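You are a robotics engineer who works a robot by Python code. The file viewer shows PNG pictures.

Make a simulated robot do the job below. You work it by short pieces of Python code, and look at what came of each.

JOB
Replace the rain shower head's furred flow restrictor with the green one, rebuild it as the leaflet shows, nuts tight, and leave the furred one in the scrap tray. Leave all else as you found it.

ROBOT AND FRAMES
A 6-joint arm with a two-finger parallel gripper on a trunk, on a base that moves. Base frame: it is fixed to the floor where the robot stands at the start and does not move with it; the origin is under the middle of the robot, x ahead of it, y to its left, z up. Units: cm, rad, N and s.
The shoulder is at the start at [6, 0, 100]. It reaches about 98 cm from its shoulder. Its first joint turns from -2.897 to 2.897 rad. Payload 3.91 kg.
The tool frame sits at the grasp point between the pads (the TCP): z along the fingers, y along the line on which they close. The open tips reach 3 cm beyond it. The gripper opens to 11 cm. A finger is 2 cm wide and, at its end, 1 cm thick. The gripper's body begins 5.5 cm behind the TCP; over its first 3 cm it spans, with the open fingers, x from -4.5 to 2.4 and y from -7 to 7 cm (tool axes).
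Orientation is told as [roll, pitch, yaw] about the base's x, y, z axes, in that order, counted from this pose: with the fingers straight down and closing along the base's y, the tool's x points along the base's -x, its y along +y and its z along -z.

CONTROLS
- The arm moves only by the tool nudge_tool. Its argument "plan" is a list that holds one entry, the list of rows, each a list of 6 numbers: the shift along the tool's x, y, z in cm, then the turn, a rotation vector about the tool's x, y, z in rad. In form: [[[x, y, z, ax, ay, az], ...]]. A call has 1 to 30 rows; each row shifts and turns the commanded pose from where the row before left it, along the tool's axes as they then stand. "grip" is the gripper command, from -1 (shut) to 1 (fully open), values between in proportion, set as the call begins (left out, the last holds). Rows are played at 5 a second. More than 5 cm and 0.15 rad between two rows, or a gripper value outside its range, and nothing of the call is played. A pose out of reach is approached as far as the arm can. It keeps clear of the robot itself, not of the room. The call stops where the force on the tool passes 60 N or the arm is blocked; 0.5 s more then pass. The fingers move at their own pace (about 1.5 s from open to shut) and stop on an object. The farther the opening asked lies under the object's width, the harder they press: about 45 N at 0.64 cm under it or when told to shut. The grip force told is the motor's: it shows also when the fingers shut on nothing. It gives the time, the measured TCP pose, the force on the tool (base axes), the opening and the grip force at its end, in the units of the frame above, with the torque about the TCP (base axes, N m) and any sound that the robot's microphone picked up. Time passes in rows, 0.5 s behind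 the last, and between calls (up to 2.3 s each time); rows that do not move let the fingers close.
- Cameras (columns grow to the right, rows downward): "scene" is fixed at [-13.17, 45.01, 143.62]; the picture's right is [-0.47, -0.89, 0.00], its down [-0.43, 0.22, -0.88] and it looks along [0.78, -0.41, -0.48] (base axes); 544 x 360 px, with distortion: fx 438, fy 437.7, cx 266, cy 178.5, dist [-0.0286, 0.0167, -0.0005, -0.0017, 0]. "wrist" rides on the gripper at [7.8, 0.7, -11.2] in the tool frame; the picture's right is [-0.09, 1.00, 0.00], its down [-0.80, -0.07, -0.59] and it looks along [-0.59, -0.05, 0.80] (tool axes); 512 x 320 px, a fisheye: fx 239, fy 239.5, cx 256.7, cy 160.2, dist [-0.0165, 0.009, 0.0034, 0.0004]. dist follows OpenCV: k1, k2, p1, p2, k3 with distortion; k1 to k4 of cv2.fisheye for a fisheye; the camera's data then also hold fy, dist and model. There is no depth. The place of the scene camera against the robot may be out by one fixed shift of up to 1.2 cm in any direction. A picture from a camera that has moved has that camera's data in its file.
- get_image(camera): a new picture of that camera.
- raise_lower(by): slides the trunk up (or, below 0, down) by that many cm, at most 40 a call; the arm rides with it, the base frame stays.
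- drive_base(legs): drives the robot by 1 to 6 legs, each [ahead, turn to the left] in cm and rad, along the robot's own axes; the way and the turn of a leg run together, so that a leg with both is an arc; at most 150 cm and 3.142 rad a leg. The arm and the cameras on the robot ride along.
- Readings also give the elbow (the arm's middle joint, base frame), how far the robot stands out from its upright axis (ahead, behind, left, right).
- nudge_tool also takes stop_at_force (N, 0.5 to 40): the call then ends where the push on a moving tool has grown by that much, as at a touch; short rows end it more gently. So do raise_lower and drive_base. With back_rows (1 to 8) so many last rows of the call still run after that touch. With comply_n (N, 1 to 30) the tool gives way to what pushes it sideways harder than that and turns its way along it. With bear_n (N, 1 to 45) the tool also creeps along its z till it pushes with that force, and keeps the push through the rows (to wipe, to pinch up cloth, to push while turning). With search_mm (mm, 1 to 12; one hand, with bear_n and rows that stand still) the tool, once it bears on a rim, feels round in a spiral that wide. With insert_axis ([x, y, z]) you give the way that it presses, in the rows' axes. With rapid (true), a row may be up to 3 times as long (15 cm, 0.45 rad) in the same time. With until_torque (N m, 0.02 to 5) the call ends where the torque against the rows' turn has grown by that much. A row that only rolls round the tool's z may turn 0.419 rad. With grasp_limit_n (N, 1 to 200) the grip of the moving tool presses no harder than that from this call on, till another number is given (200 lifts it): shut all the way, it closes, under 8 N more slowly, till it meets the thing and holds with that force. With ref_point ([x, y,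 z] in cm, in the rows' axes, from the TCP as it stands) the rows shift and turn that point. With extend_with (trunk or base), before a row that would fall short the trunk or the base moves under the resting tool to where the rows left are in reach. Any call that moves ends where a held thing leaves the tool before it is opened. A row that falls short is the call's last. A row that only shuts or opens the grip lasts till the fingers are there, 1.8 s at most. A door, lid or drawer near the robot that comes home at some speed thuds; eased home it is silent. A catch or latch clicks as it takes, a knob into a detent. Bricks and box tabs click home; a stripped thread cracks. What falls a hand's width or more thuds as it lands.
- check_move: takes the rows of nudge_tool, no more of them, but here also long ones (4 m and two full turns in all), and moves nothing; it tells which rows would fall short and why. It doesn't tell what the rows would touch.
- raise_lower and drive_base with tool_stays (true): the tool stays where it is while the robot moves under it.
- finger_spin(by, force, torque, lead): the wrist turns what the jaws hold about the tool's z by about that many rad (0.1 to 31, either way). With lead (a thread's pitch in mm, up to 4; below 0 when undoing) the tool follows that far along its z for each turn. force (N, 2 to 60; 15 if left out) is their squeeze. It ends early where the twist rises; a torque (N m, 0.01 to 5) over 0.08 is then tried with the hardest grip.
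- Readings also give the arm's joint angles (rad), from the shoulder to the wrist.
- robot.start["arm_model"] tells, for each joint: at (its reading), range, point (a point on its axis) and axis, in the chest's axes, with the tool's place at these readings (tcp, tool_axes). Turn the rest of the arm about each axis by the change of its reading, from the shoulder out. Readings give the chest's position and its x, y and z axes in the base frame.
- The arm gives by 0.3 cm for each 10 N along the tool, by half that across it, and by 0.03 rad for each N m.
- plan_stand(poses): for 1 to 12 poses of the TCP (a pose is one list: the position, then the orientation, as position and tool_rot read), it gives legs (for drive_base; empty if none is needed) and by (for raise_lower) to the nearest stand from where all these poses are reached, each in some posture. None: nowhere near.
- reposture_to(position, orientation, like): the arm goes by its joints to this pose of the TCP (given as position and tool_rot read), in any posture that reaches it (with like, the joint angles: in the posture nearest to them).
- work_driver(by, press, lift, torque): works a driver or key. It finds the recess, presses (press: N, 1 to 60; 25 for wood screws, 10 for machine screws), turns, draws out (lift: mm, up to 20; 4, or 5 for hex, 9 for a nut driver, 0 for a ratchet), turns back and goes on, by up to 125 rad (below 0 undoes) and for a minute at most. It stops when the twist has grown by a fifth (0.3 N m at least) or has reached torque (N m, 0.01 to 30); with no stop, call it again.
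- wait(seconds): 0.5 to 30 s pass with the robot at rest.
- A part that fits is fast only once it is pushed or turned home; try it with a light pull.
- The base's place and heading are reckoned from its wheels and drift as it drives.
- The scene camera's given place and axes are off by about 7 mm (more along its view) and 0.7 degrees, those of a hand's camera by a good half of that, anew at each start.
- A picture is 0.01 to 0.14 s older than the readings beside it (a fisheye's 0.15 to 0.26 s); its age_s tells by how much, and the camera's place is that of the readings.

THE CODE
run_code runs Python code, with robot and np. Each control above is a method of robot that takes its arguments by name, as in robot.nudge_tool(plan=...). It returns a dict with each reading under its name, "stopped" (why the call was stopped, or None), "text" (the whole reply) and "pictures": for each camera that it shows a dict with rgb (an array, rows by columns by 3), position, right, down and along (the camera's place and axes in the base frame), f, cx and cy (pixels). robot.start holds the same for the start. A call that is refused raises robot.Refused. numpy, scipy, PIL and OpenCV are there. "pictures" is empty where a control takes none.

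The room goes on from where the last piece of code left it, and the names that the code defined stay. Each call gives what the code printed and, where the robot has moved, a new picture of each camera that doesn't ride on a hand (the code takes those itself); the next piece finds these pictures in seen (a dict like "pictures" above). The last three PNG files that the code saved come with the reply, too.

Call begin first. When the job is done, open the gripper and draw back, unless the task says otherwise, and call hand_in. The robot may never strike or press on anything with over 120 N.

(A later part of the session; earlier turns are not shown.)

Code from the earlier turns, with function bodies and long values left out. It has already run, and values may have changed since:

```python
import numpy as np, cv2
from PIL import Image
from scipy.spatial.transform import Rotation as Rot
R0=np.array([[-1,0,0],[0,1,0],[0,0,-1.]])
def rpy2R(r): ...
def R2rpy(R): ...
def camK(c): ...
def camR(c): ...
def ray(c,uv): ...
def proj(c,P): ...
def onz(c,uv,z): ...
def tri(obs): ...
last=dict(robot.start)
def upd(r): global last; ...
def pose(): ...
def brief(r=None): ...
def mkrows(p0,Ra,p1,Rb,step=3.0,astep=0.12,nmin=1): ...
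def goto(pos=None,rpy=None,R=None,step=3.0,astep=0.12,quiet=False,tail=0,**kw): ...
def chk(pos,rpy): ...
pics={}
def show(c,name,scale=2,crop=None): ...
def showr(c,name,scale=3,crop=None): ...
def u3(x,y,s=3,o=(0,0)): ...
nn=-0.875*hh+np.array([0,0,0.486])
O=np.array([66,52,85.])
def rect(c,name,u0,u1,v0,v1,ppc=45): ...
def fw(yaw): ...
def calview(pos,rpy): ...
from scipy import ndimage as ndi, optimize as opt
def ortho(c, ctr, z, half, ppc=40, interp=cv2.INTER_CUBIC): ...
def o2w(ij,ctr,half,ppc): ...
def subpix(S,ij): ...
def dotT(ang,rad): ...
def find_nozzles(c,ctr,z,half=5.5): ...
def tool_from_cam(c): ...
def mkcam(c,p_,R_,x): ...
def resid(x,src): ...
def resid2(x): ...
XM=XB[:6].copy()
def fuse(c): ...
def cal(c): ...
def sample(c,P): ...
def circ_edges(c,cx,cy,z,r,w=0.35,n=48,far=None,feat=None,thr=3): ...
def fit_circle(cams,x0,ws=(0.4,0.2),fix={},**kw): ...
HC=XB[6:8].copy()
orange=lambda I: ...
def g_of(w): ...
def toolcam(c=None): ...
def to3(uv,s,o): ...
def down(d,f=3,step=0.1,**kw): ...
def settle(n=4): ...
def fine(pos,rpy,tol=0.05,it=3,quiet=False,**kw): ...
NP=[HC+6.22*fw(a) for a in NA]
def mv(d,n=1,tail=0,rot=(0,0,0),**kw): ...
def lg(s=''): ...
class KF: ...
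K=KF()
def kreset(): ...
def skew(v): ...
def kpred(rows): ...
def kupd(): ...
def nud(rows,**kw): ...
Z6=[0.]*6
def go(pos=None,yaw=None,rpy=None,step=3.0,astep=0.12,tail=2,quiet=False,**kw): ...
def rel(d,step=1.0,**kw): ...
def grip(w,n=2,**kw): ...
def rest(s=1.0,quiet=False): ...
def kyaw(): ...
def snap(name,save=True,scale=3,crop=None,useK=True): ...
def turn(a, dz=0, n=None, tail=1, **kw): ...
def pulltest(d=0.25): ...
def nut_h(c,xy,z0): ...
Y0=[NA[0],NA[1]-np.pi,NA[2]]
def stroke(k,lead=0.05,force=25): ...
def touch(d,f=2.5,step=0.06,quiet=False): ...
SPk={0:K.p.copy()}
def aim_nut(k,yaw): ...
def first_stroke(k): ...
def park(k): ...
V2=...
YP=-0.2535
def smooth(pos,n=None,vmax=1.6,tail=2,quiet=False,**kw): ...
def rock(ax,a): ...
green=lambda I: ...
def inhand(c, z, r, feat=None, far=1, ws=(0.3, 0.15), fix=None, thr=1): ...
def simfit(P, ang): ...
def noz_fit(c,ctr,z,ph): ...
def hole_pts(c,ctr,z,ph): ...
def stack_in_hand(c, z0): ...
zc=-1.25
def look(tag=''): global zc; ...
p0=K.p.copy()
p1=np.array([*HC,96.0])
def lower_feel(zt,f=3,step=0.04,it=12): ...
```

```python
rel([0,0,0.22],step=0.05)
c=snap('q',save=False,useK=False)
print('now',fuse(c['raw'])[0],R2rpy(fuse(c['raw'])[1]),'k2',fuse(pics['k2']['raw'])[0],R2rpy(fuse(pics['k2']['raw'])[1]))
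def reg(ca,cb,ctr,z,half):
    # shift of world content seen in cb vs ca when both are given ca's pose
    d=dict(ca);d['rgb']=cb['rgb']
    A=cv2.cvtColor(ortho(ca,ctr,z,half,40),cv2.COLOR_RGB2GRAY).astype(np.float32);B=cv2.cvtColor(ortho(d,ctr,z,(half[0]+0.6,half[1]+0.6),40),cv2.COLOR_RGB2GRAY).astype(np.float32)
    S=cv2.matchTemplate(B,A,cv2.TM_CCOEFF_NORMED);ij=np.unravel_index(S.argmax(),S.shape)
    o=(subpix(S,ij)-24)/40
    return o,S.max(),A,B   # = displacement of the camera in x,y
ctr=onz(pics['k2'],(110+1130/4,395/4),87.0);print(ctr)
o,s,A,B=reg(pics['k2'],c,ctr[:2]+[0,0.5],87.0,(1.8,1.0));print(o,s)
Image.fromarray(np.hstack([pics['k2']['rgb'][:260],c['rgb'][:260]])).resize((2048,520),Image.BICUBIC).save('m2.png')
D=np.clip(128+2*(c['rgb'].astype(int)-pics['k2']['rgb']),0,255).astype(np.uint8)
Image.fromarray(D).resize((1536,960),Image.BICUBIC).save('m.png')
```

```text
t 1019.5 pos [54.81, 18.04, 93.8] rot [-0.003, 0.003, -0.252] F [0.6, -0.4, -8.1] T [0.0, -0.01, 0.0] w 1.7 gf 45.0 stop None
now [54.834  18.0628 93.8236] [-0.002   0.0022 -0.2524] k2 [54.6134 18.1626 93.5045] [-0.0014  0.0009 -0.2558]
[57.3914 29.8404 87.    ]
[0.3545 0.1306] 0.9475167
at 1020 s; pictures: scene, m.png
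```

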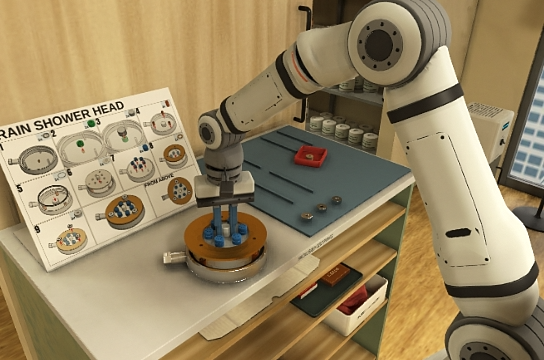

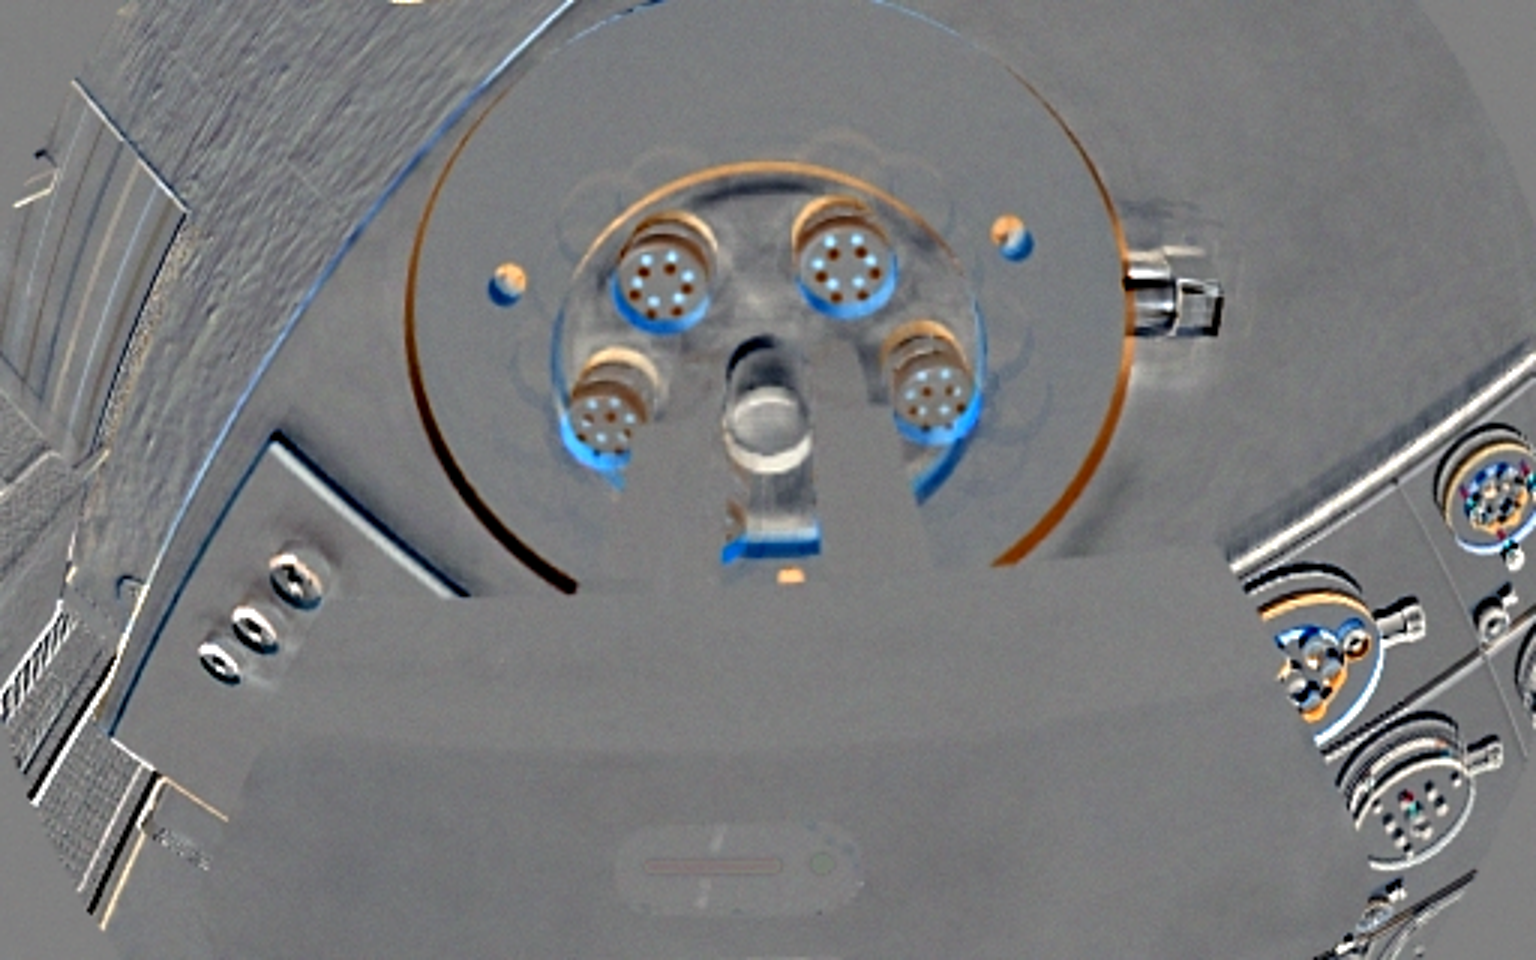

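```python
k2=pics['k2']
def polypts(poly):
    m=np.zeros((320,512),np.uint8);cv2.fillPoly(m,[np.round(np.array(poly)/3).astype(np.int32)],1)
    v,u=np.nonzero(m);return np.c_[u,v].astype(float)
regs=[]
uv=polypts([(1270,575),(1500,395),(1510,600),(1450,790),(1335,770),(1310,690)]);d=ray(k2,uv);t=((O-k2['position'])@nn)/(d@nn);regs.append((uv,k2['position']+d*t[:,None]))
uv=polypts([(260,535),(335,545),(330,590),(245,690),(190,680),(195,630)]);regs.append((uv,onz(k2,uv,86.9)))
uv=polypts([(275,415),(460,575),(430,585),(255,460)]);regs.append((uv,onz(k2,uv,85.6)))
uv=polypts([(1150,250),(1235,245),(1235,345),(1150,345)]);regs.append((uv,onz(k2,uv,87.3)))
uv=polypts([(150,20),(500,20),(330,210),(180,440),(100,560),(30,540),(20,300)]);regs.append((uv,onz(k2,uv,0.)))
def gray(im): return ndi.gaussian_filter(im.astype(float).mean(-1),0.9)
GA=gray(k2['rgb'])
def relpose(c,x0=None):
    GB=ndi.spline_filter(gray(c['rgb']));p2,R2=k2['tcp']
    def f(x):
        d=mkcam(c,p2+x[:3],Rot.from_rotvec(x[3:]).as_matrix()@R2,XM);out=[]
        for uv,P in regs:
            a=GA[uv[:,1].astype(int),uv[:,0].astype(int)];q=proj(d,P)
            b=ndi.map_coordinates(GB,[q[:,1],q[:,0]],order=3,prefilter=False,mode='nearest')
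            b=(b-b.mean())*a.std()/b.std()+a.mean();out.append(a-b)
        return np.concatenate(out)
    p_,R_=fuse(c['raw'])
    x0=np.r_[p_-p2,Rot.from_matrix(R_@R2.T).as_rotvec()]
    s=opt.least_squares(f,x0,x_scale=[1,1,1,.03,.03,.03],diff_step=None,loss='soft_l1',f_scale=3)
    return p2+s.x[:3],Rot.from_rotvec(s.x[3:]).as_matrix()@R2,np.median(abs(s.fun))
def stack_world(c,z0,pr=None):
    p_,R_,e=relpose(c) if pr is None else pr
    x,n,ee=stack_in_hand(c,z0)
    Rw=R_@R0.T
    Rs=Rw@Rot.from_rotvec(x[3:]).as_matrix()
    return p_+Rw@x[:3]+Rs@[0,0,-2.0],Rot.from_matrix(Rs).as_euler('xyz'),e
REF=stack_world(k2,-1.92,(*k2['tcp'],0));print('ref',REF)
print('k1',stack_world(pics['k1'],-1.92))
print('now',relpose(c)[0],stack_world(c,-1.385))
```

```text
ref (array([54.4917, 18.1638, 89.6882]), array([ 0.0006,  0.0009, -0.2481]), 0)
k1 (array([54.4106, 18.0833, 88.3055]), array([-0.0037,  0.0044, -0.2505]), np.float64(0.6792072351138358))
now [54.7525 18.0446 93.9407] (array([54.7604, 18.0701, 90.5554]), array([ 0.0006, -0.0013, -0.2506]), np.float64(0.5889241589199514))
at 1020 s; pictures: none, as the robot has not moved
```

```python
TG=np.array([54.425,18.095])
for i in range(3):
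    c=snap('q',save=False,useK=False);s=stack_world(c,-1.385);print(s)
    e=TG-s[0][:2]
    if np.linalg.norm(e)<0.035: break
    rel([*e,0],step=0.06,tail=3,quiet=True)
z0=K.p[2]
r=lower_feel(z0-0.7)
c=snap('q',save=False,useK=False);print(stack_world(c,-1.385))
show(c,'q',4,(110,0,400,200))
```

```text
(array([54.7585, 18.0695, 90.5551]), array([ 0.0005, -0.0007, -0.2508]), np.float64(0.5880042240399916))
(array([54.4237, 18.0554, 90.5003]), array([ 0.0014, -0.0006, -0.2506]), np.float64(0.577887569304977))
(array([54.4353, 18.053 , 90.504 ]), array([ 0.0016, -0.0007, -0.2506]), np.float64(0.588274378246453))
[54.169 18.204 93.022] [54.36, 18.11, 93.04] [-0.003, 0.003, -0.252] F [ 1.1  2.1 -6.9] T [ 0.   -0.01  0.01] False
(array([54.3643, 18.0877, 89.7942]), array([ 0.0012, -0.0015, -0.2504]), np.float64(0.6407203510476052))
at 1028 s; pictures: scene, q.png
```

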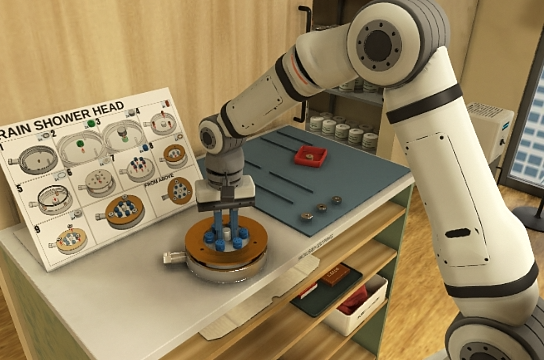

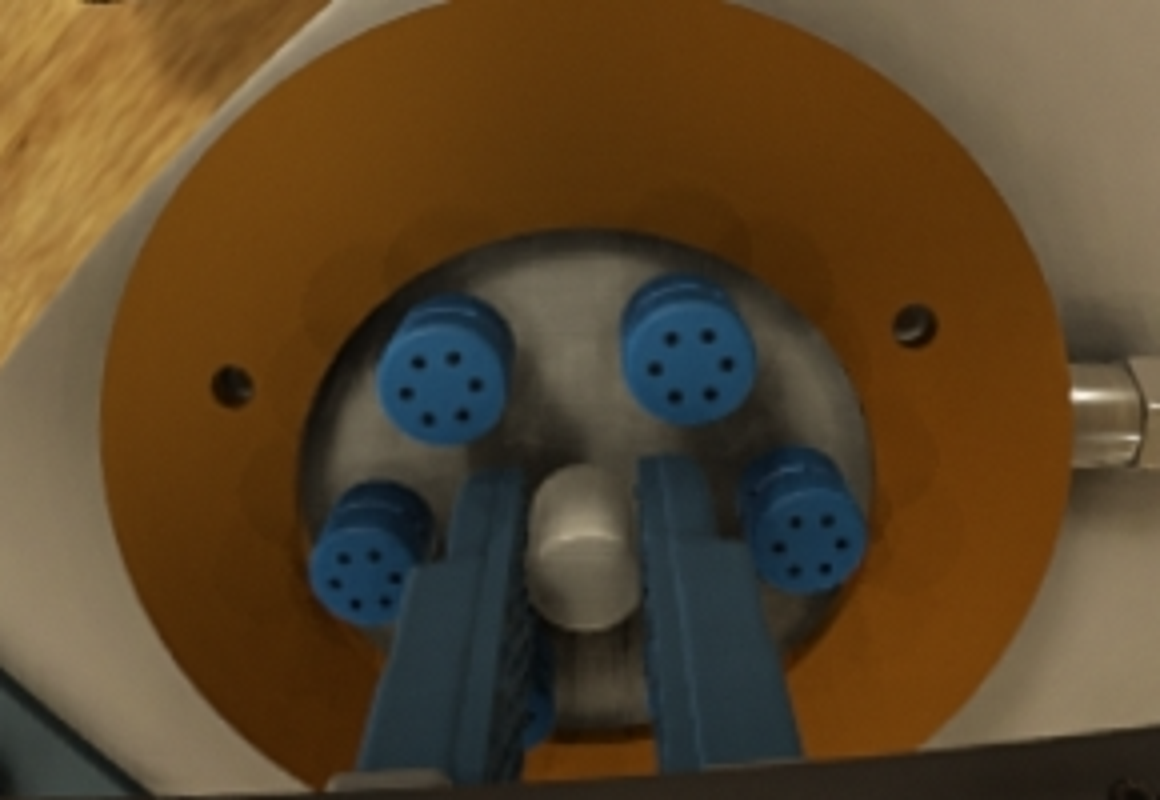

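```python
rel([0.03,0.04,0],quiet=True)
for i in range(12):
    r=go(K.p+[0,0,-0.24],step=0.04,stop_at_force=3.5,tail=0,quiet=True)
    F,T=rest(0.8,True)
    c=snap('q',save=False,useK=False);s=stack_world(c,-1.385)
    print(K.p.round(2),'F',F,'T',T,bool(r['stopped']),s[0],s[1])
    if F[2]>-4.5 or s[0][2]<88.36: break
    if np.hypot(F[0],F[1])>1.2: rel([F[0]*0.012,F[1]*0.012,0],tail=1,quiet=True)
show(c,'q',4,(110,0,400,200))
```

```text
[54.21 18.24 92.78] F [-0.1 -0.1 -8.9] T [ 0.02  0.01 -0.03] False [54.3687 18.1121 89.5051] [ 0.0015 -0.001  -0.25  ]
[54.22 18.24 92.54] F [-0.5 -0.9 -7.3] T [-0.01  0.01 -0.04] False [54.4325 18.11   89.2625] [ 0.0009 -0.0014 -0.2498]
[54.22 18.24 92.3 ] F [-0.9 -1.1 -8. ] T [-0.02  0.02  0.04] False [54.4622 18.1517 89.0318] [-0.0002 -0.0027 -0.2486]
[54.21 18.22 92.06] F [-0.2 -0.9 -8.5] T [-0.03 -0.07  0.02] False [54.4494 18.125  88.7782] [-0.0123 -0.0099 -0.2507]
[54.22 18.22 91.83] F [ 0.7 -1.  -7.8] T [ 0.   -0.01 -0.02] False [54.4221 18.1099 88.6086] [-0.0168 -0.016  -0.2517]
[54.23 18.21 91.6 ] F [-0.5 -0.2 -8.2] T [-0.01  0.03  0.01] False [54.413  18.1006 88.393 ] [-0.0102 -0.0062 -0.252 ]
[54.23 18.21 91.68] F [ 0.2 -1.5 -6.9] T [-0.03  0.01  0.  ] True [54.493  18.1123 88.3297] [-0.0123 -0.0084 -0.2515]
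at 1045 s; pictures: scene, q.png
```

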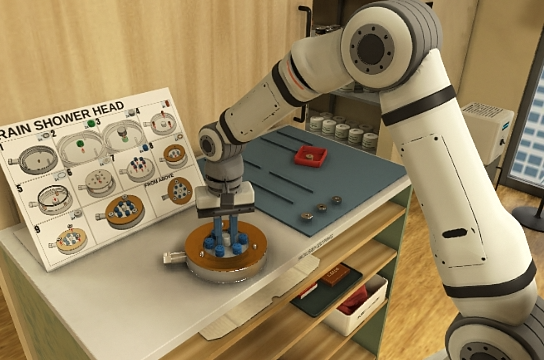

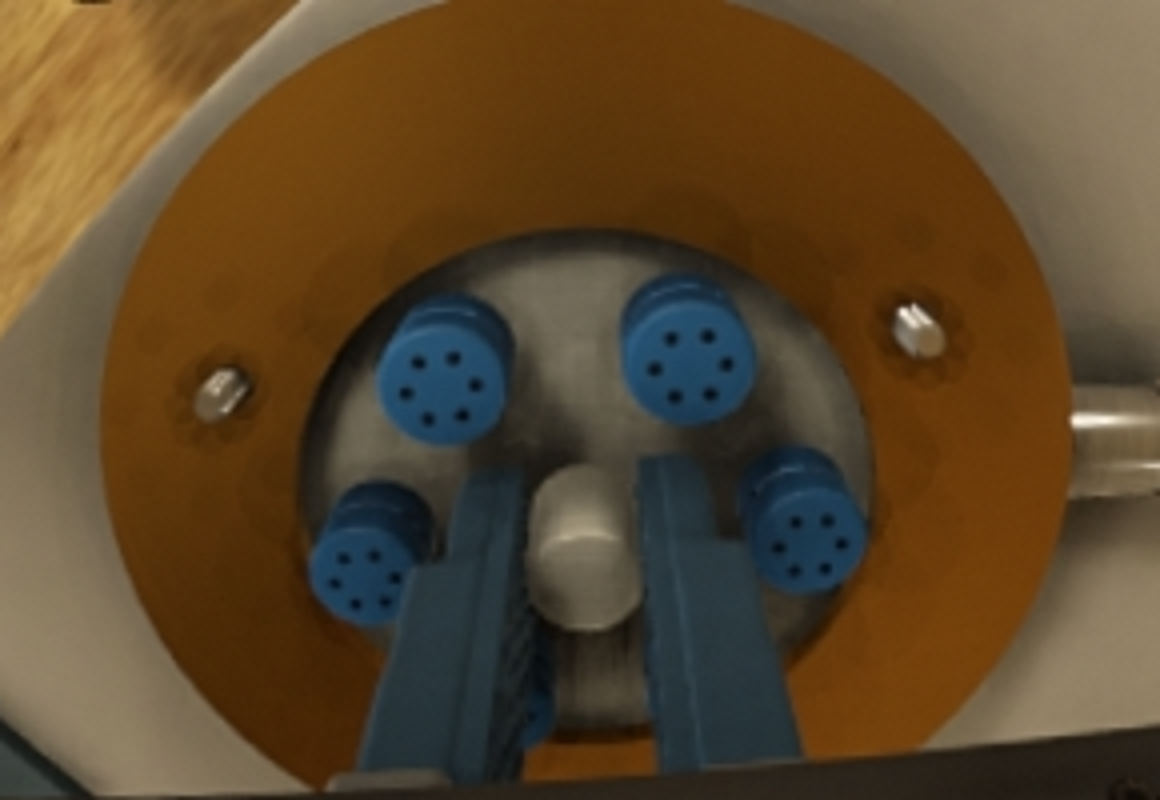

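```python
for i in range(12):
    rel([0,0,-0.05],tail=1,quiet=True);F,T=rest(0.6,True);print(K.p.round(2),F,T)
    if F[2]>4: break
rel([0,0,0.07],tail=1,quiet=True);rest(0.6)
grip(2.4);rest(0.6)
kreset()
rel([0,0,3],step=0.4)
go([*HC,96.5],YP,quiet=True)
V9=[]
for yaw,d,z in [(0.27,0.0,96.5),(1.3,0,96.5),(2.3,0,96.5),(-0.8,0,96.5),(-1.8,0,96.5),(0.27,-0.5,98)]:
    go([*(HC+d*fw(yaw)),z+0.5],yaw,quiet=True,grip=1,astep=0.14);go([*(HC+d*fw(yaw)),z],yaw,quiet=True)
    V9.append(snap('r',save=False))
print('ring outer',fit_circle(V9,[*HC,88.76,8.5],ws=(0.4,0.2),feat=lambda I:-orange(I),far=1))
print('knob',fit_circle(V9,[*HC,90.62,0.89],ws=(0.4,0.2),feat=lambda I:-I.mean(-1),far=1))
for c in V9+V2: print(simfit(*noz_fit(c,HC,90.05,0.27)))
Image.fromarray(np.hstack([ortho(v,HC,88.76,9.5,42) for v in (V2[0],V9[0])])).save('m.png')
```

```text
[54.24 18.21 91.64] [ 0.8 -3.  -4.8] [ 0.01  0.04 -0.04]
[54.24 18.21 91.59] [ 1.   1.1 -4.3] [-0.2  -0.13  0.06]
[54.27 18.2  91.58] [-0.7 -2.  -2.7] [ 0.17 -0.23 -0.12]
[54.29 18.2  91.56] [-0.5 -0.3 -1.6] [-0.12  0.35 -0.08]
[54.29 18.2  91.51] [0.2 1.  0.3] [0.02 0.   0.07]
[54.29 18.2  91.46] [-0.7 -0.6  1.4] [ 0.01 -0.01 -0.07]
[54.29 18.2  91.41] [-1.1  0.2  3.1] [0.02 0.02 0.07]
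[54.29 18.2  91.36] [ 0.2 -0.5  3.6] [ 0.    0.02 -0.08]
[54.29 18.2  91.31] [0.  0.9 4.5] [-0.01  0.01  0.04]
t 1056.3 pos [54.44, 18.18, 91.62] rot [-0.001, 0.001, -0.252] F [-0.6, 0.0, 6.2] T [0.0, 0.04, -0.03] w 1.7 gf 45.1 stop None
t 1059.2 pos [54.52, 18.13, 91.6] rot [-0.003, 0.003, -0.252] F [0.3, 0.2, 0.5] T [-0.01, 0.01, -0.01] w 2.37 gf 0.0 stop None
t 1061.3 pos [54.55, 18.15, 94.09] rot [-0.003, 0.003, -0.252] F [-0.9, -0.4, -1.2] T [-0.01, 0.03, 0.0] w 2.37 gf 0.1 stop None
ring outer (array([54.4801, 18.1374, 88.8732,  8.4898]), 255, np.float64(0.034))
knob (array([54.4936, 18.126 , 90.7239,  0.8852]), 155, np.float64(0.021))
[54.555  18.1674  3.541   0.2741  0.003 ]
[54.4826 18.1947  3.5295  0.275   0.0044]
[54.4396 18.1557  3.531   0.2736  0.0035]
[54.5736 18.1161  3.5482  0.2752  0.0069]
[54.5383 18.0472  3.5421  0.2745  0.0038]
[54.4599 18.1384  3.5237  0.2742  0.0051]
[54.4504 18.2016  3.5253  0.2744  0.0076]
[54.5415 18.1683  3.526   0.2745  0.0041]
[54.5227 18.1626  3.512   0.2742  0.0053]
[54.5334 18.1274  3.5276  0.2745  0.0038]
at 1083 s; pictures: scene, m.png
```

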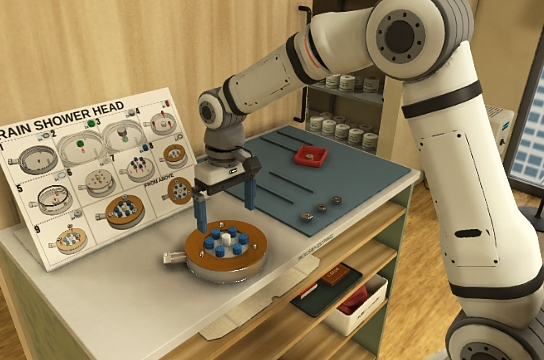

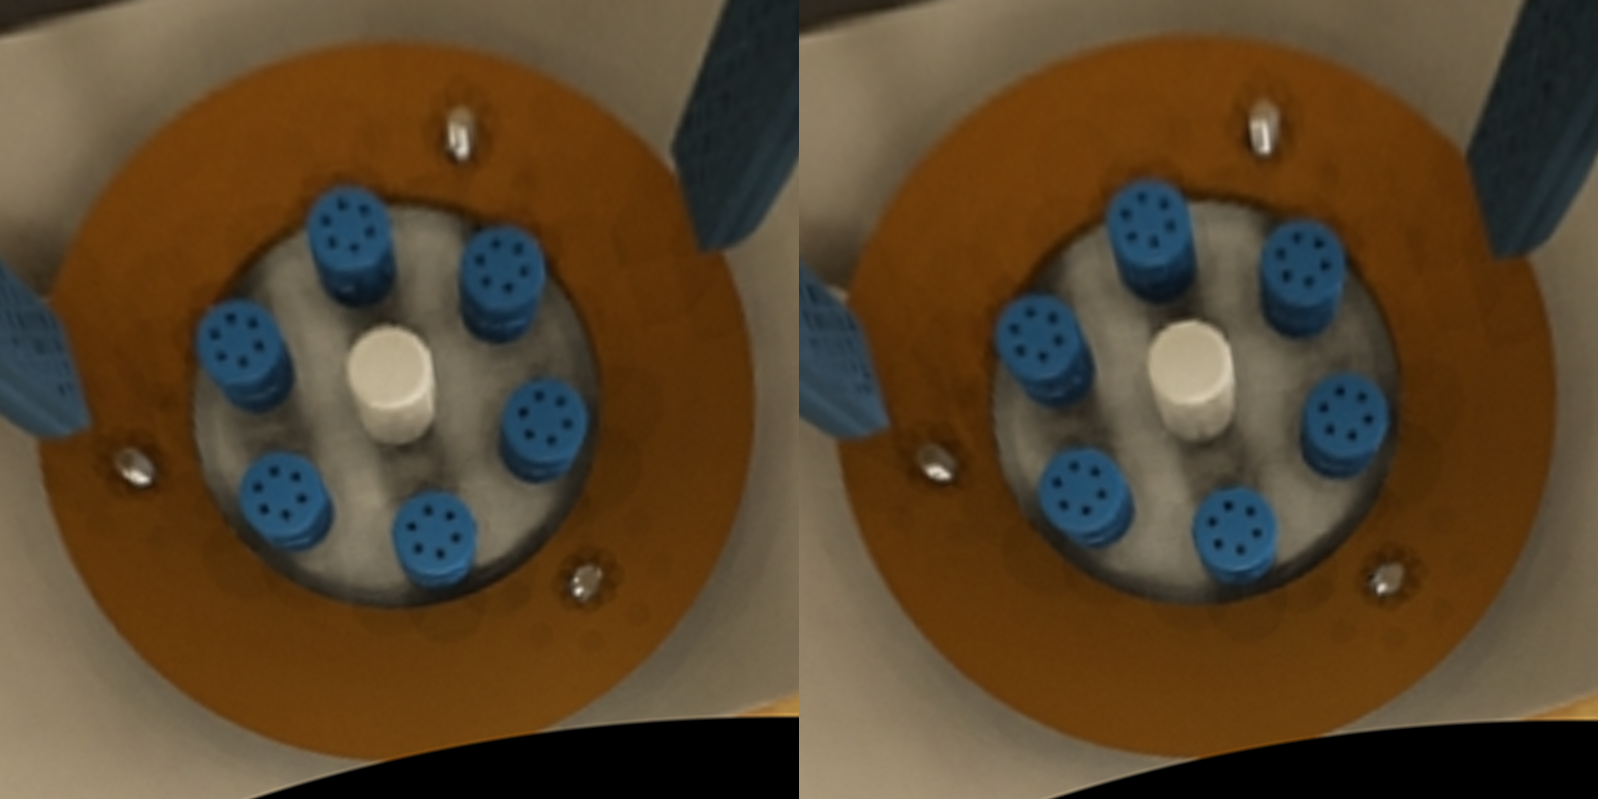

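```python
grip(2.5)
go([*HC,95],YP,quiet=True);go([*HC,94.3],YP,quiet=True)
go([54.52,18.11,92.1],YP,step=0.3,stop_at_force=3)
c=snap('q',save=False,useK=False)
for n,cc in (('k0',pics['k0']),('now',c)):
    print(n,relpose(cc)[0],stack_in_hand(cc,-1.95),stack_world(cc,-1.95))
Image.fromarray(np.vstack([np.hstack([cc['rgb'][70:120,145:195],cc['rgb'][55:105,315:365],cc['rgb'][80:130,360:410]]) for cc in (pics['k0'],c)])).resize((1500,1000),Image.BICUBIC).save('m2.png')
rel([0,0,3],step=0.5)
```

```text
t 1088.8 pos [54.61, 18.12, 91.92] rot [-0.001, 0.0, -0.249] F [-0.3, -0.2, 0.3] T [-0.01, 0.02, -0.04] w 2.46 gf 0.2 stop None
k0 [54.4807 18.0529 92.2376] (array([-0.0681,  0.0173, -1.9286, -0.0022,  0.0035,  0.0048]), np.int64(6), np.float64(2.08)) (array([54.4056, 18.0827, 88.3091]), array([-0.003 ,  0.0048, -0.2505]), np.float64(0.6631613306207669))
now [54.4964 18.1039 92.0527] (array([-0.0779,  0.0027, -1.7461, -0.0053, -0.0001, -0.0001]), np.int64(6), np.float64(2.08)) (array([54.415 , 18.1212, 88.3067]), array([-0.0041,  0.0014, -0.2495]), np.float64(0.7069788110580646))
t 1090.5 pos [54.59, 18.17, 95.1] rot [-0.001, 0.0, -0.249] F [0.8, -0.3, -0.2] T [0.0, -0.02, -0.03] w 2.46 gf 0.0 stop None
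at 1091 s; pictures: scene, m2.png
```

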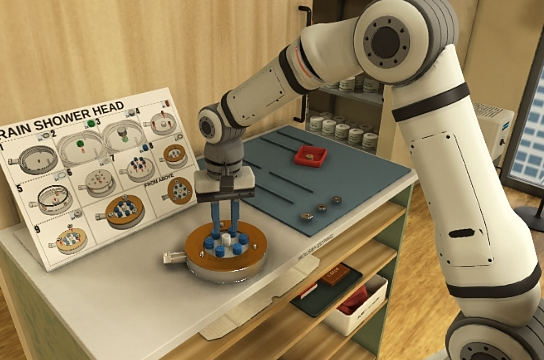

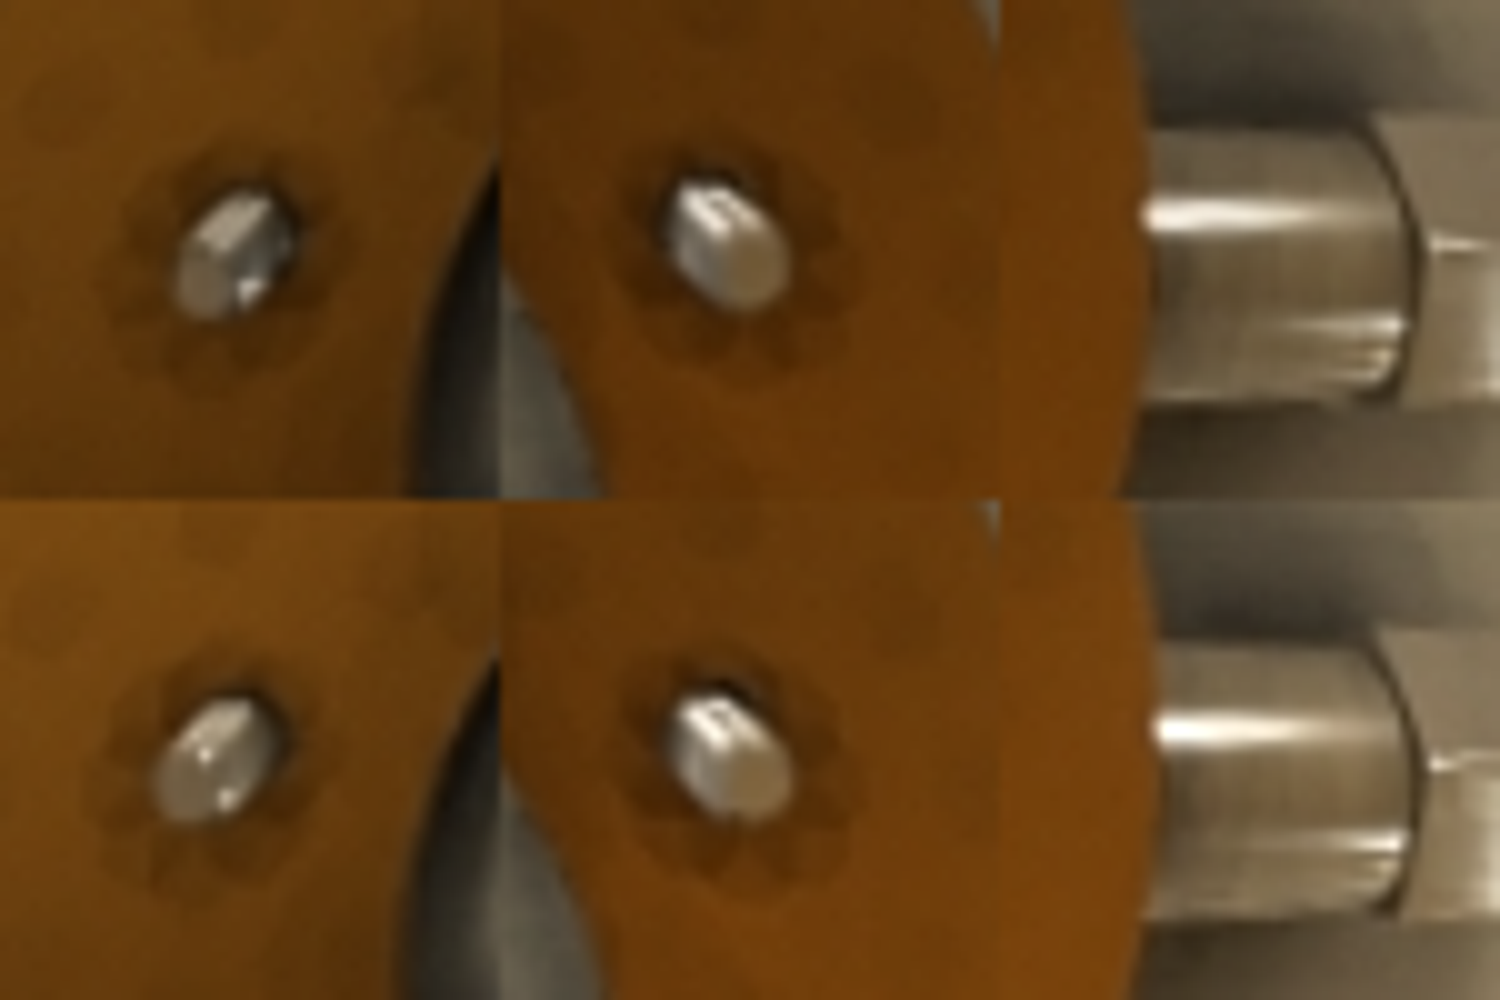

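```python
np.set_printoptions(precision=3,suppress=True,linewidth=150)
def kpred(rows):
    for r in rows:
        d=K.R@np.array(r[:3]);K.p=K.p+d;K.R=K.R@Rot.from_rotvec(r[3:]).as_matrix()
        F=np.eye(6);F[:3,3:]=-skew(d);K.P=F@K.P@F.T
    K.P+=np.diag([0.01**2]*3+[0.0002**2]*3)
def nut_inhand(c,z=-1.9):
    return inhand(c,z,0.33,feat=None,far=None,ws=(0.2,0.12))[0]
def pick_nut(k):
    grip(3.6)
    go([*K.p[:2],97],quiet=True)
    go([*SPk[k][:2],97],0.3,quiet=True,astep=0.14)
    es=[]
    for z in (93,92.2,91.5,90.9):
        go([*SPk[k][:2],z],0.3,step=1.5,quiet=True)
        c=snap('n',save=False)
        x,n,e=fit_circle([c],[*SPk[k][:2],87.28,1.33],ws=(0.3,0.2),feat=lambda I:-(I[...,0]-I[...,2]),far=1,fix={2:87.28},thr=1)
        es.append(x[:2]-c['tcp'][0][:2]+K.p[:2]);print(x,n,e,es[-1]-SPk[k][:2])
    xy=np.mean(es[1:],0)
    go([*xy,89.15],0.3,step=0.3,stop_at_force=3)
    grip(None,n=3,grasp_limit_n=25);rest(0.8)
    c=snap('pk%d'%k,save=False)
    rel([0,0,2],step=0.4,quiet=True);go([*K.p[:2],97],step=1.5,quiet=True)
    return c
c=pick_nut(0)
go([*NP[0],97],Y0[0]+np.pi,astep=0.14,quiet=True)
for z in (97.6,97.0): go([*NP[0],z],Y0[0]+np.pi,quiet=True)
brief()
c=snap('nv',save=False)
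print(nut_inhand(pics['held0']),nut_inhand(pics['pk0']),nut_inhand(c),nut_inhand(pics['n0b']))
Image.fromarray(np.hstack([pics[n]['rgb'][70:170,205:305] for n in ('n0','nv')])).resize((1600,800),Image.BICUBIC).save('m2.png')
```

```text
[57.894 -4.038 87.28   1.274] 26 0.008 [-0.06  -0.039]
[57.873 -3.961 87.28   1.285] 26 0.013 [-0.107  0.001]
[57.799 -3.985 87.28   1.256] 26 0.01 [-0.195  0.003]
[57.833 -3.999 87.28   1.278] 26 0.009 [-0.152 -0.026]
t 1099.2 pos [57.85, -4.04, 89.19] rot [0.0, 0.0, 0.301] F [-0.7, 0.5, 0.0] T [-0.01, 0.01, 0.02] w 3.56 gf 0.0 stop None
t 1101.4 pos [57.79, -4.03, 89.1] rot [0.0, 0.002, 0.301] F [0.2, 0.4, 1.5] T [0.03, 0.01, -0.01] w 2.48 gf 26.5 stop None
t 1110.0 pos [60.48, 16.51, 97.03] rot [-0.001, -0.002, 2.885] F [0.1, -0.2, 0.2] T [0.04, -0.02, -0.01] w 2.48 gf 26.4 stop None
[-0.114  0.026 -1.9    0.325] [ 0.045  0.023 -1.9    0.346] [ 0.06   0.001 -1.9    0.361] [-0.082  0.018 -1.9    0.362]
at 1110 s; pictures: scene, m2.png
```

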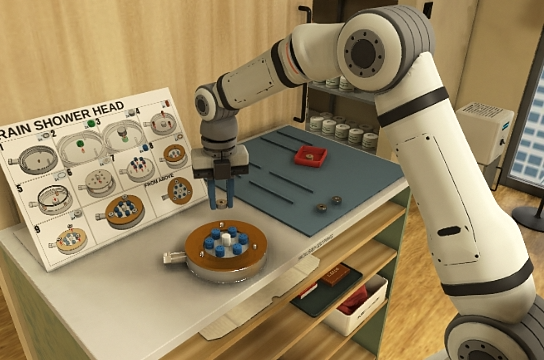

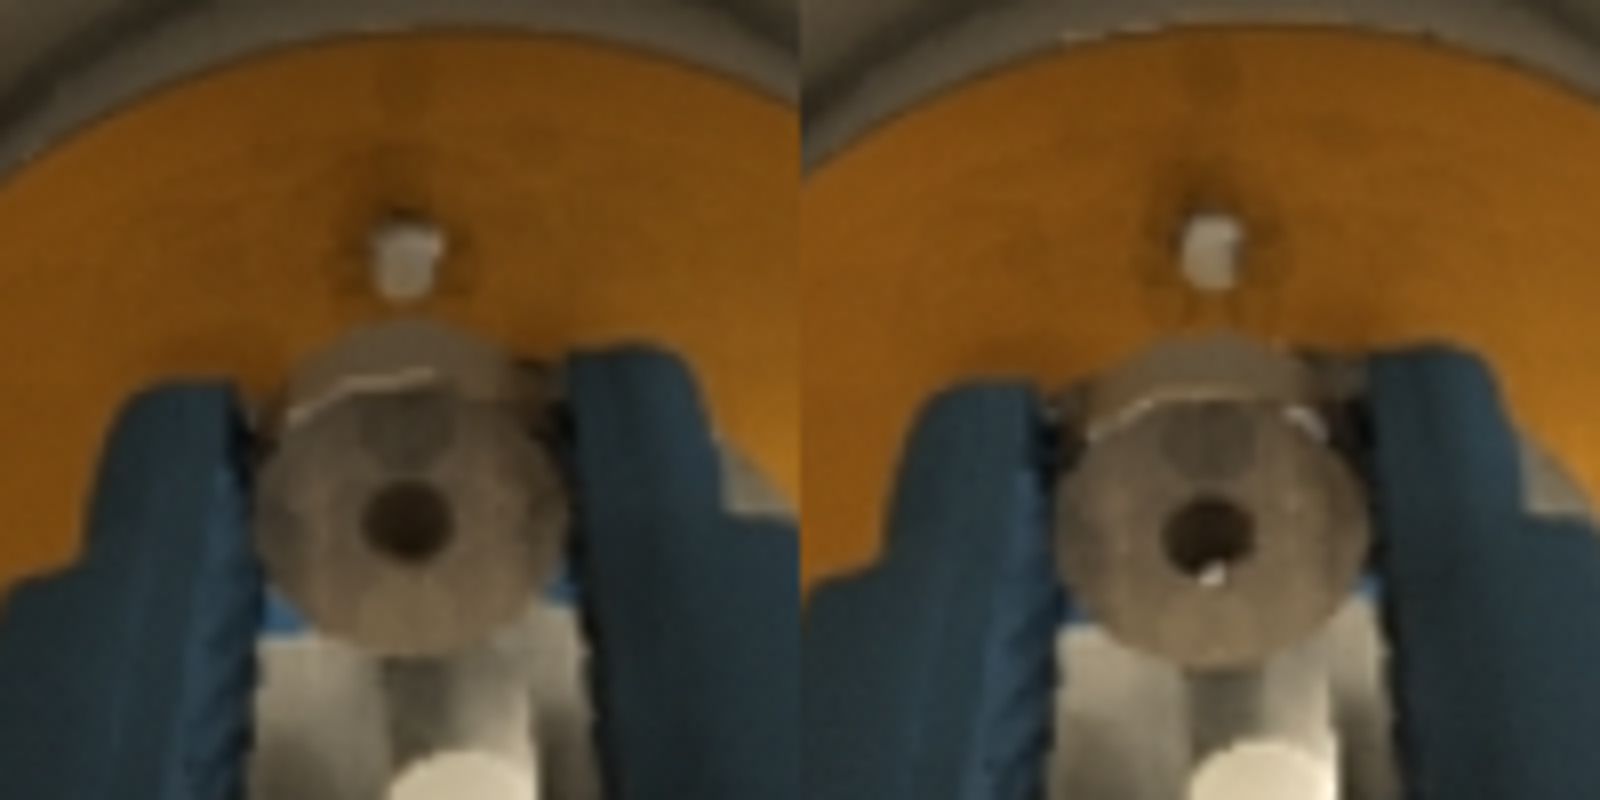

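```python
def lower_nut(xy,yaw,zlow=92.3):
    for z in (95.5,94.5,93.7): go([*xy,z],yaw,quiet=True)
    for i in range(8):
        r=go([*K.p[:2],zlow],step=0.05,stop_at_force=3,tail=0,quiet=True)
        F,T=rest(0.8,True);print(K.p,last['position'],F,T,bool(r['stopped']))
        if not r['stopped']: break
        if K.p[2]<92.95 and np.hypot(F[0],F[1])<1.5: break
        rel([F[0]*0.02,F[1]*0.02,0],quiet=True)
        if F[2]>4: break
lower_nut(NP[0]+np.array([0.15,-0.04]),Y0[0]+np.pi)
c=snap('nv',crop=(150,30,360,200),scale=5);print(nut_inhand(c,-2.04))
```

```text
[60.647 16.462 92.9  ] [60.64, 16.5, 92.89] [-2.9  0.2 -0.5] [0.04 0.06 0.01] True
[60.585 16.463 92.6  ] [60.58, 16.53, 92.6] [-1.8  1.  -1.4] [0.01 0.03 0.02] True
[60.552 16.486 92.6  ] [60.58, 16.53, 92.6] [-0.1 -0.3  1.2] [ 0.01  0.05 -0.02] True
[ 0.154 -0.001 -2.04   0.361]
at 1123 s; pictures: scene, nv.png
```

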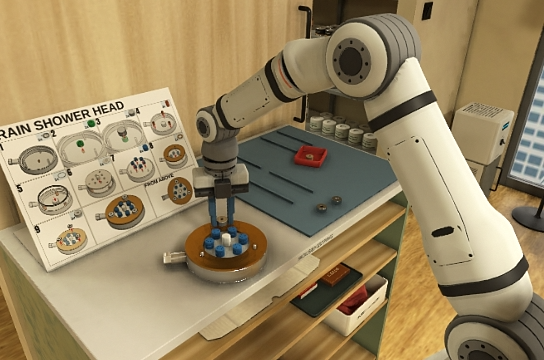

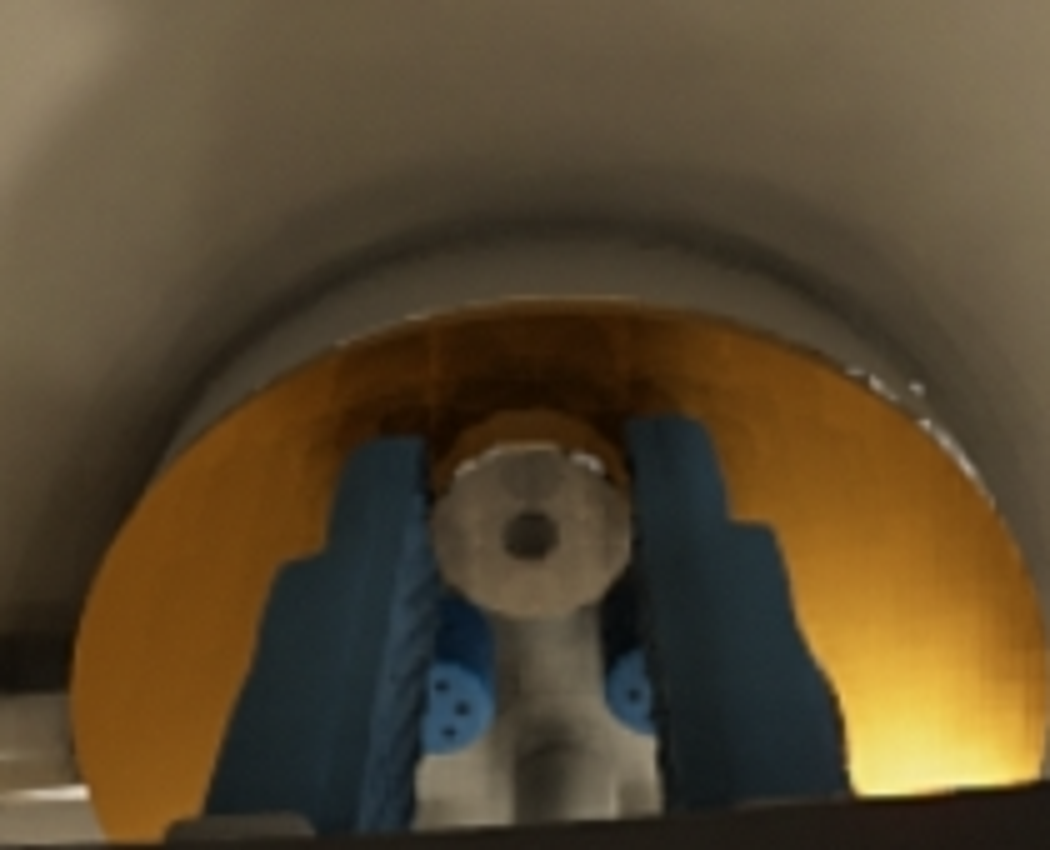

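```python
def turn_e(a,dz=0,e=0.,n=None,tail=1,**kw):
    n=n or int(np.ceil(abs(a)/0.3));w=-a/n
    ev=np.array([-e,0,0]);d=ev-Rot.from_rotvec([0,0,w]).apply(ev)
    return nud([[d[0],d[1],-dz/n,0,0,w]]*n+[Z6]*tail,**kw)
def press_to(f=3.0):
    for i in range(8):
        F,T=rest(0.6,True)
        if F[2]>f-0.8: break
        rel([0,0,-0.05],tail=1,quiet=True)
    return F
print(press_to(3.5),K.p)
for i in range(6):
    r=turn_e(-np.pi/6,dz=-0.05/6-0.004,e=0.07,n=3);print(K.p,r['wrist_force'],r['torque'],r['stopped'])
Fa,Fb=pulltest(0.3);print(Fa,Fb,K.p)
```

```text
[-3.4  1.2  4.6] [60.552 16.486 92.35 ]
[60.534 16.455 92.338] [-1.3, 0.4, 4.0] [-0.04, 0.02, 0.08] None
[60.503 16.437 92.325] [0.8, 1.6, 4.6] [-0.03, 0.03, 0.05] None
[60.471 16.441 92.407] [-0.1, 0.2, 4.8] [-0.01, 0.05, 0.06] None
[60.44  16.459 92.394] [-1.2, -0.8, 4.3] [-0.02, 0.07, 0.04] None
[60.421 16.49  92.382] [1.7, -2.4, 2.2] [0.01, 0.05, 0.03] None
[60.424 16.532 92.438] [2.3, -1.5, 2.2] [-0.01, -0.01, 0.02] None
[ 1.7 -1.3  3.1] [ 3.4  1.  -1. ] [60.424 16.532 92.738]
at 1137 s; pictures: scene
```

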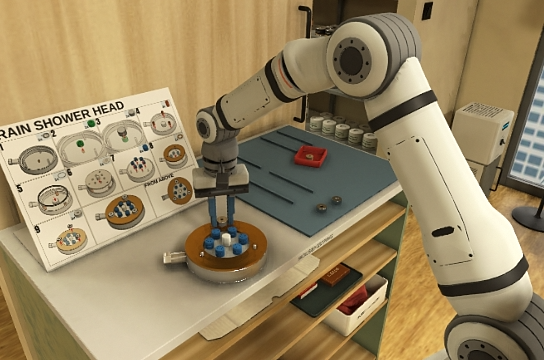

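```python
up=0
for i in range(3):
    rel([0,0,0.1],tail=1,quiet=True);up+=0.1;F,T=rest(0.6,True);print(K.p,F)
    if F[2]<-3.5: break
```

```text
[60.424 16.532 92.838] [ 1.5  2.8 -3.8]
at 1138 s; pictures: scene
```

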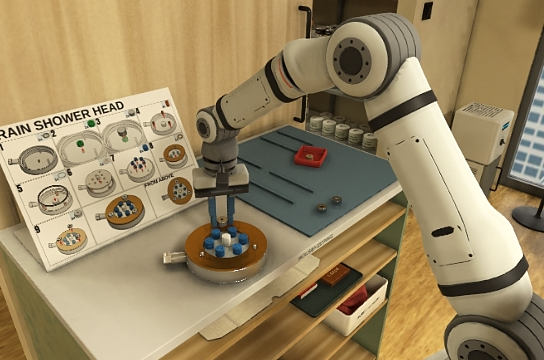

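```python
rel([0,0,-0.2],tail=1,quiet=True)
TS={0:dict(n=1),1:dict(n=0),2:dict(n=0)}
def back(k):
    grip(3.4)
    go([*NP[k],94.0],step=0.8,tail=0,quiet=True)
    turn(Y0[k]+np.pi-kyaw_un(k),n=8);go([*NP[k],93.9],Y0[k]+np.pi,quiet=True)
def kyaw_un(k):
    y=kyaw();return (y-Y0[k]+np.pi/2)%(2*np.pi)-np.pi/2+Y0[k]
def tstroke(k,force=25,tq=0.09):
    s=TS[k];z=92.3+max(0,0.4-0.05*s['n'])
    go([*NP[k],z],Y0[k]+np.pi,step=0.5,tail=1,quiet=True,stop_at_force=5)
    if last['stopped']: print('blocked');brief();return 'blocked'
    grip(None,n=2,grasp_limit_n=force)
    F0,T0=rest(0.6,True);log=[]
    for i in range(6):
        r=turn(-np.pi/6,dz=-0.05/6,n=4,tail=0,until_torque=0.15);log.append(r['torque'][2])
        if r['stopped'] or r['torque'][2]>tq:
            print(k,s['n'],'F0',F0,log,r['stopped'],'turned',Y0[k]+np.pi-kyaw_un(k));return 'torque'
    s['n']+=1
    print(k,s['n'],'w',last['width'],'F0',F0,'F',last['wrist_force'],log)
    back(k)
    return 'on'
back(0)
for i in range(9):
    res=tstroke(0)
    if res!='on': break
print(res,TS)
c=snap('nv',crop=(150,30,360,200),scale=4)
```

```text
0 2 w 2.49 F0 [-0.9  0.3  0.2] F [-3.4, -0.6, -2.5] [0.02, 0.0, 0.02, -0.04, 0.0, 0.01]
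0 3 w 2.51 F0 [0.6 2.1 0.8] F [-1.8, -1.0, -2.6] [0.05, 0.04, 0.01, 0.02, -0.01, -0.01]
0 4 w 2.51 F0 [-0.7 -0.3  0.6] F [1.6, -1.5, 1.4] [0.02, 0.0, 0.01, 0.01, 0.01, 0.03]
0 5 w 2.49 F0 [ 0.3  3.3 -0.6] F [0.9, -1.5, -0.6] [-0.04, 0.04, 0.02, 0.04, -0.03, 0.07]
0 6 w 2.51 F0 [-0.4 -0.2  0.7] F [0.3, -0.1, 2.8] [0.0, 0.02, 0.04, 0.0, 0.04, 0.05]
0 7 w 2.47 F0 [1.4 2.  0.8] F [-3.5, 1.5, -1.0] [-0.01, 0.0, 0.01, 0.03, -0.01, 0.0]
0 7 F0 [ 3.  -1.9 -0.5] [0.03, 0.01, 0.03, 0.01, 0.1] None turned 2.6178074628030203
torque {0: {'n': 7}, 1: {'n': 0}, 2: {'n': 0}}
at 1243 s; pictures: scene, nv.png
```

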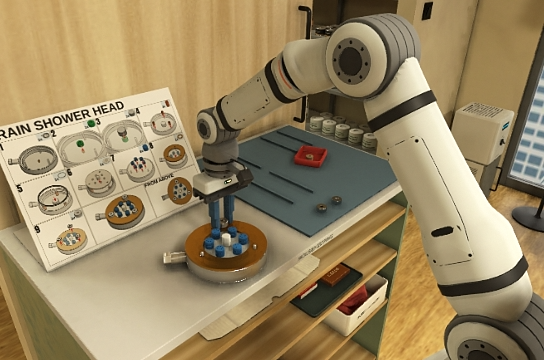

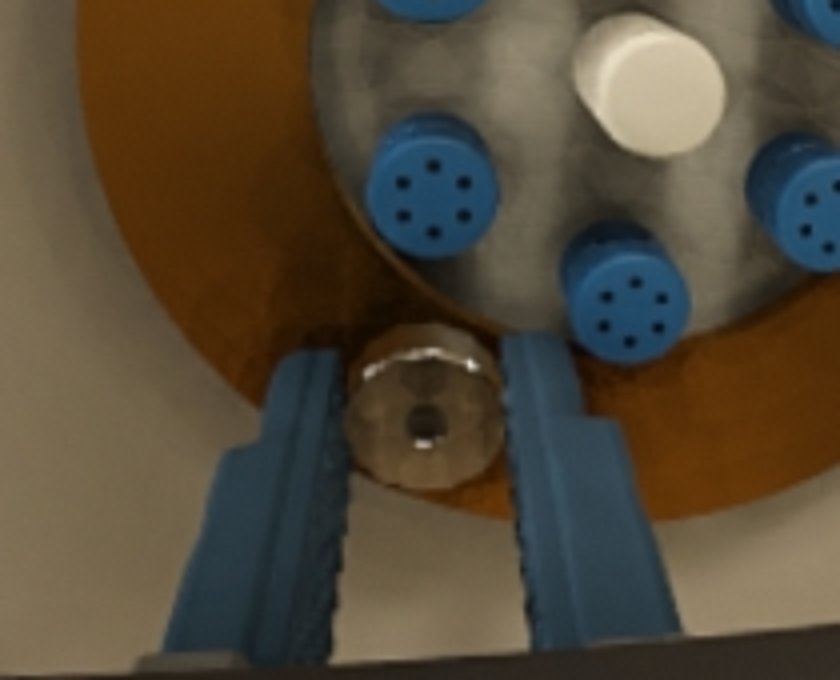

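```python
grip(None,n=2,grasp_limit_n=200)
def tqmean(n=3):
    return np.mean([rest(0.5,True)[1][2] for i in range(n)])
print('start',tqmean(),last['width'],last['finger_force'])
for i in range(20):
    r=turn(-0.08,n=2,tail=0,until_torque=0.12);t=r['torque'][2];m=tqmean(2)
    print(round(Y0[0]+np.pi-kyaw_un(0),2),r['tool_rot'][2],t,round(m,3),last['wrist_force'],last['width'],r['stopped'])
    if r['stopped'] or min(t,m)>0.17: break
c=snap('nv',crop=(150,30,360,200),scale=4)
```

```text
start 0.036666666666666674 2.44 43.9
2.7 0.193 0.1 0.06 [1.8, -1.8, -1.0] 2.44 None
2.78 0.116 0.11 0.06 [2.5, -2.3, 0.5] 2.44 None
2.86 0.035 0.1 0.085 [1.6, -1.1, 0.3] 2.44 None
2.94 -0.044 0.12 0.04 [1.9, 0.6, 0.1] 2.44 None
3.02 -0.127 0.1 0.08 [2.7, -1.7, 0.7] 2.44 None
3.1 -0.205 0.1 0.045 [1.9, -1.8, -0.2] 2.44 None
3.18 -0.284 0.12 0.055 [1.6, -1.4, 0.1] 2.44 None
3.26 -0.365 0.14 0.085 [3.0, -1.9, 0.5] 2.44 None
3.34 -0.442 0.14 0.07 [1.5, -1.8, -0.1] 2.44 None
3.42 -0.527 0.11 0.05 [1.7, -2.6, 0.1] 2.44 None
3.5 -0.605 0.05 0.035 [-1.9, 0.0, -2.3] 2.44 None
3.58 -0.688 0.03 0.05 [-1.6, -0.2, -0.1] 2.44 None
3.63 -0.74 -0.14 -0.055 [-0.1, -0.1, -0.2] 2.44 stopped in row 2: the torque grew by the amount asked; the commanded pose is now the measured one
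at 1268 s; pictures: scene, nv.png
```

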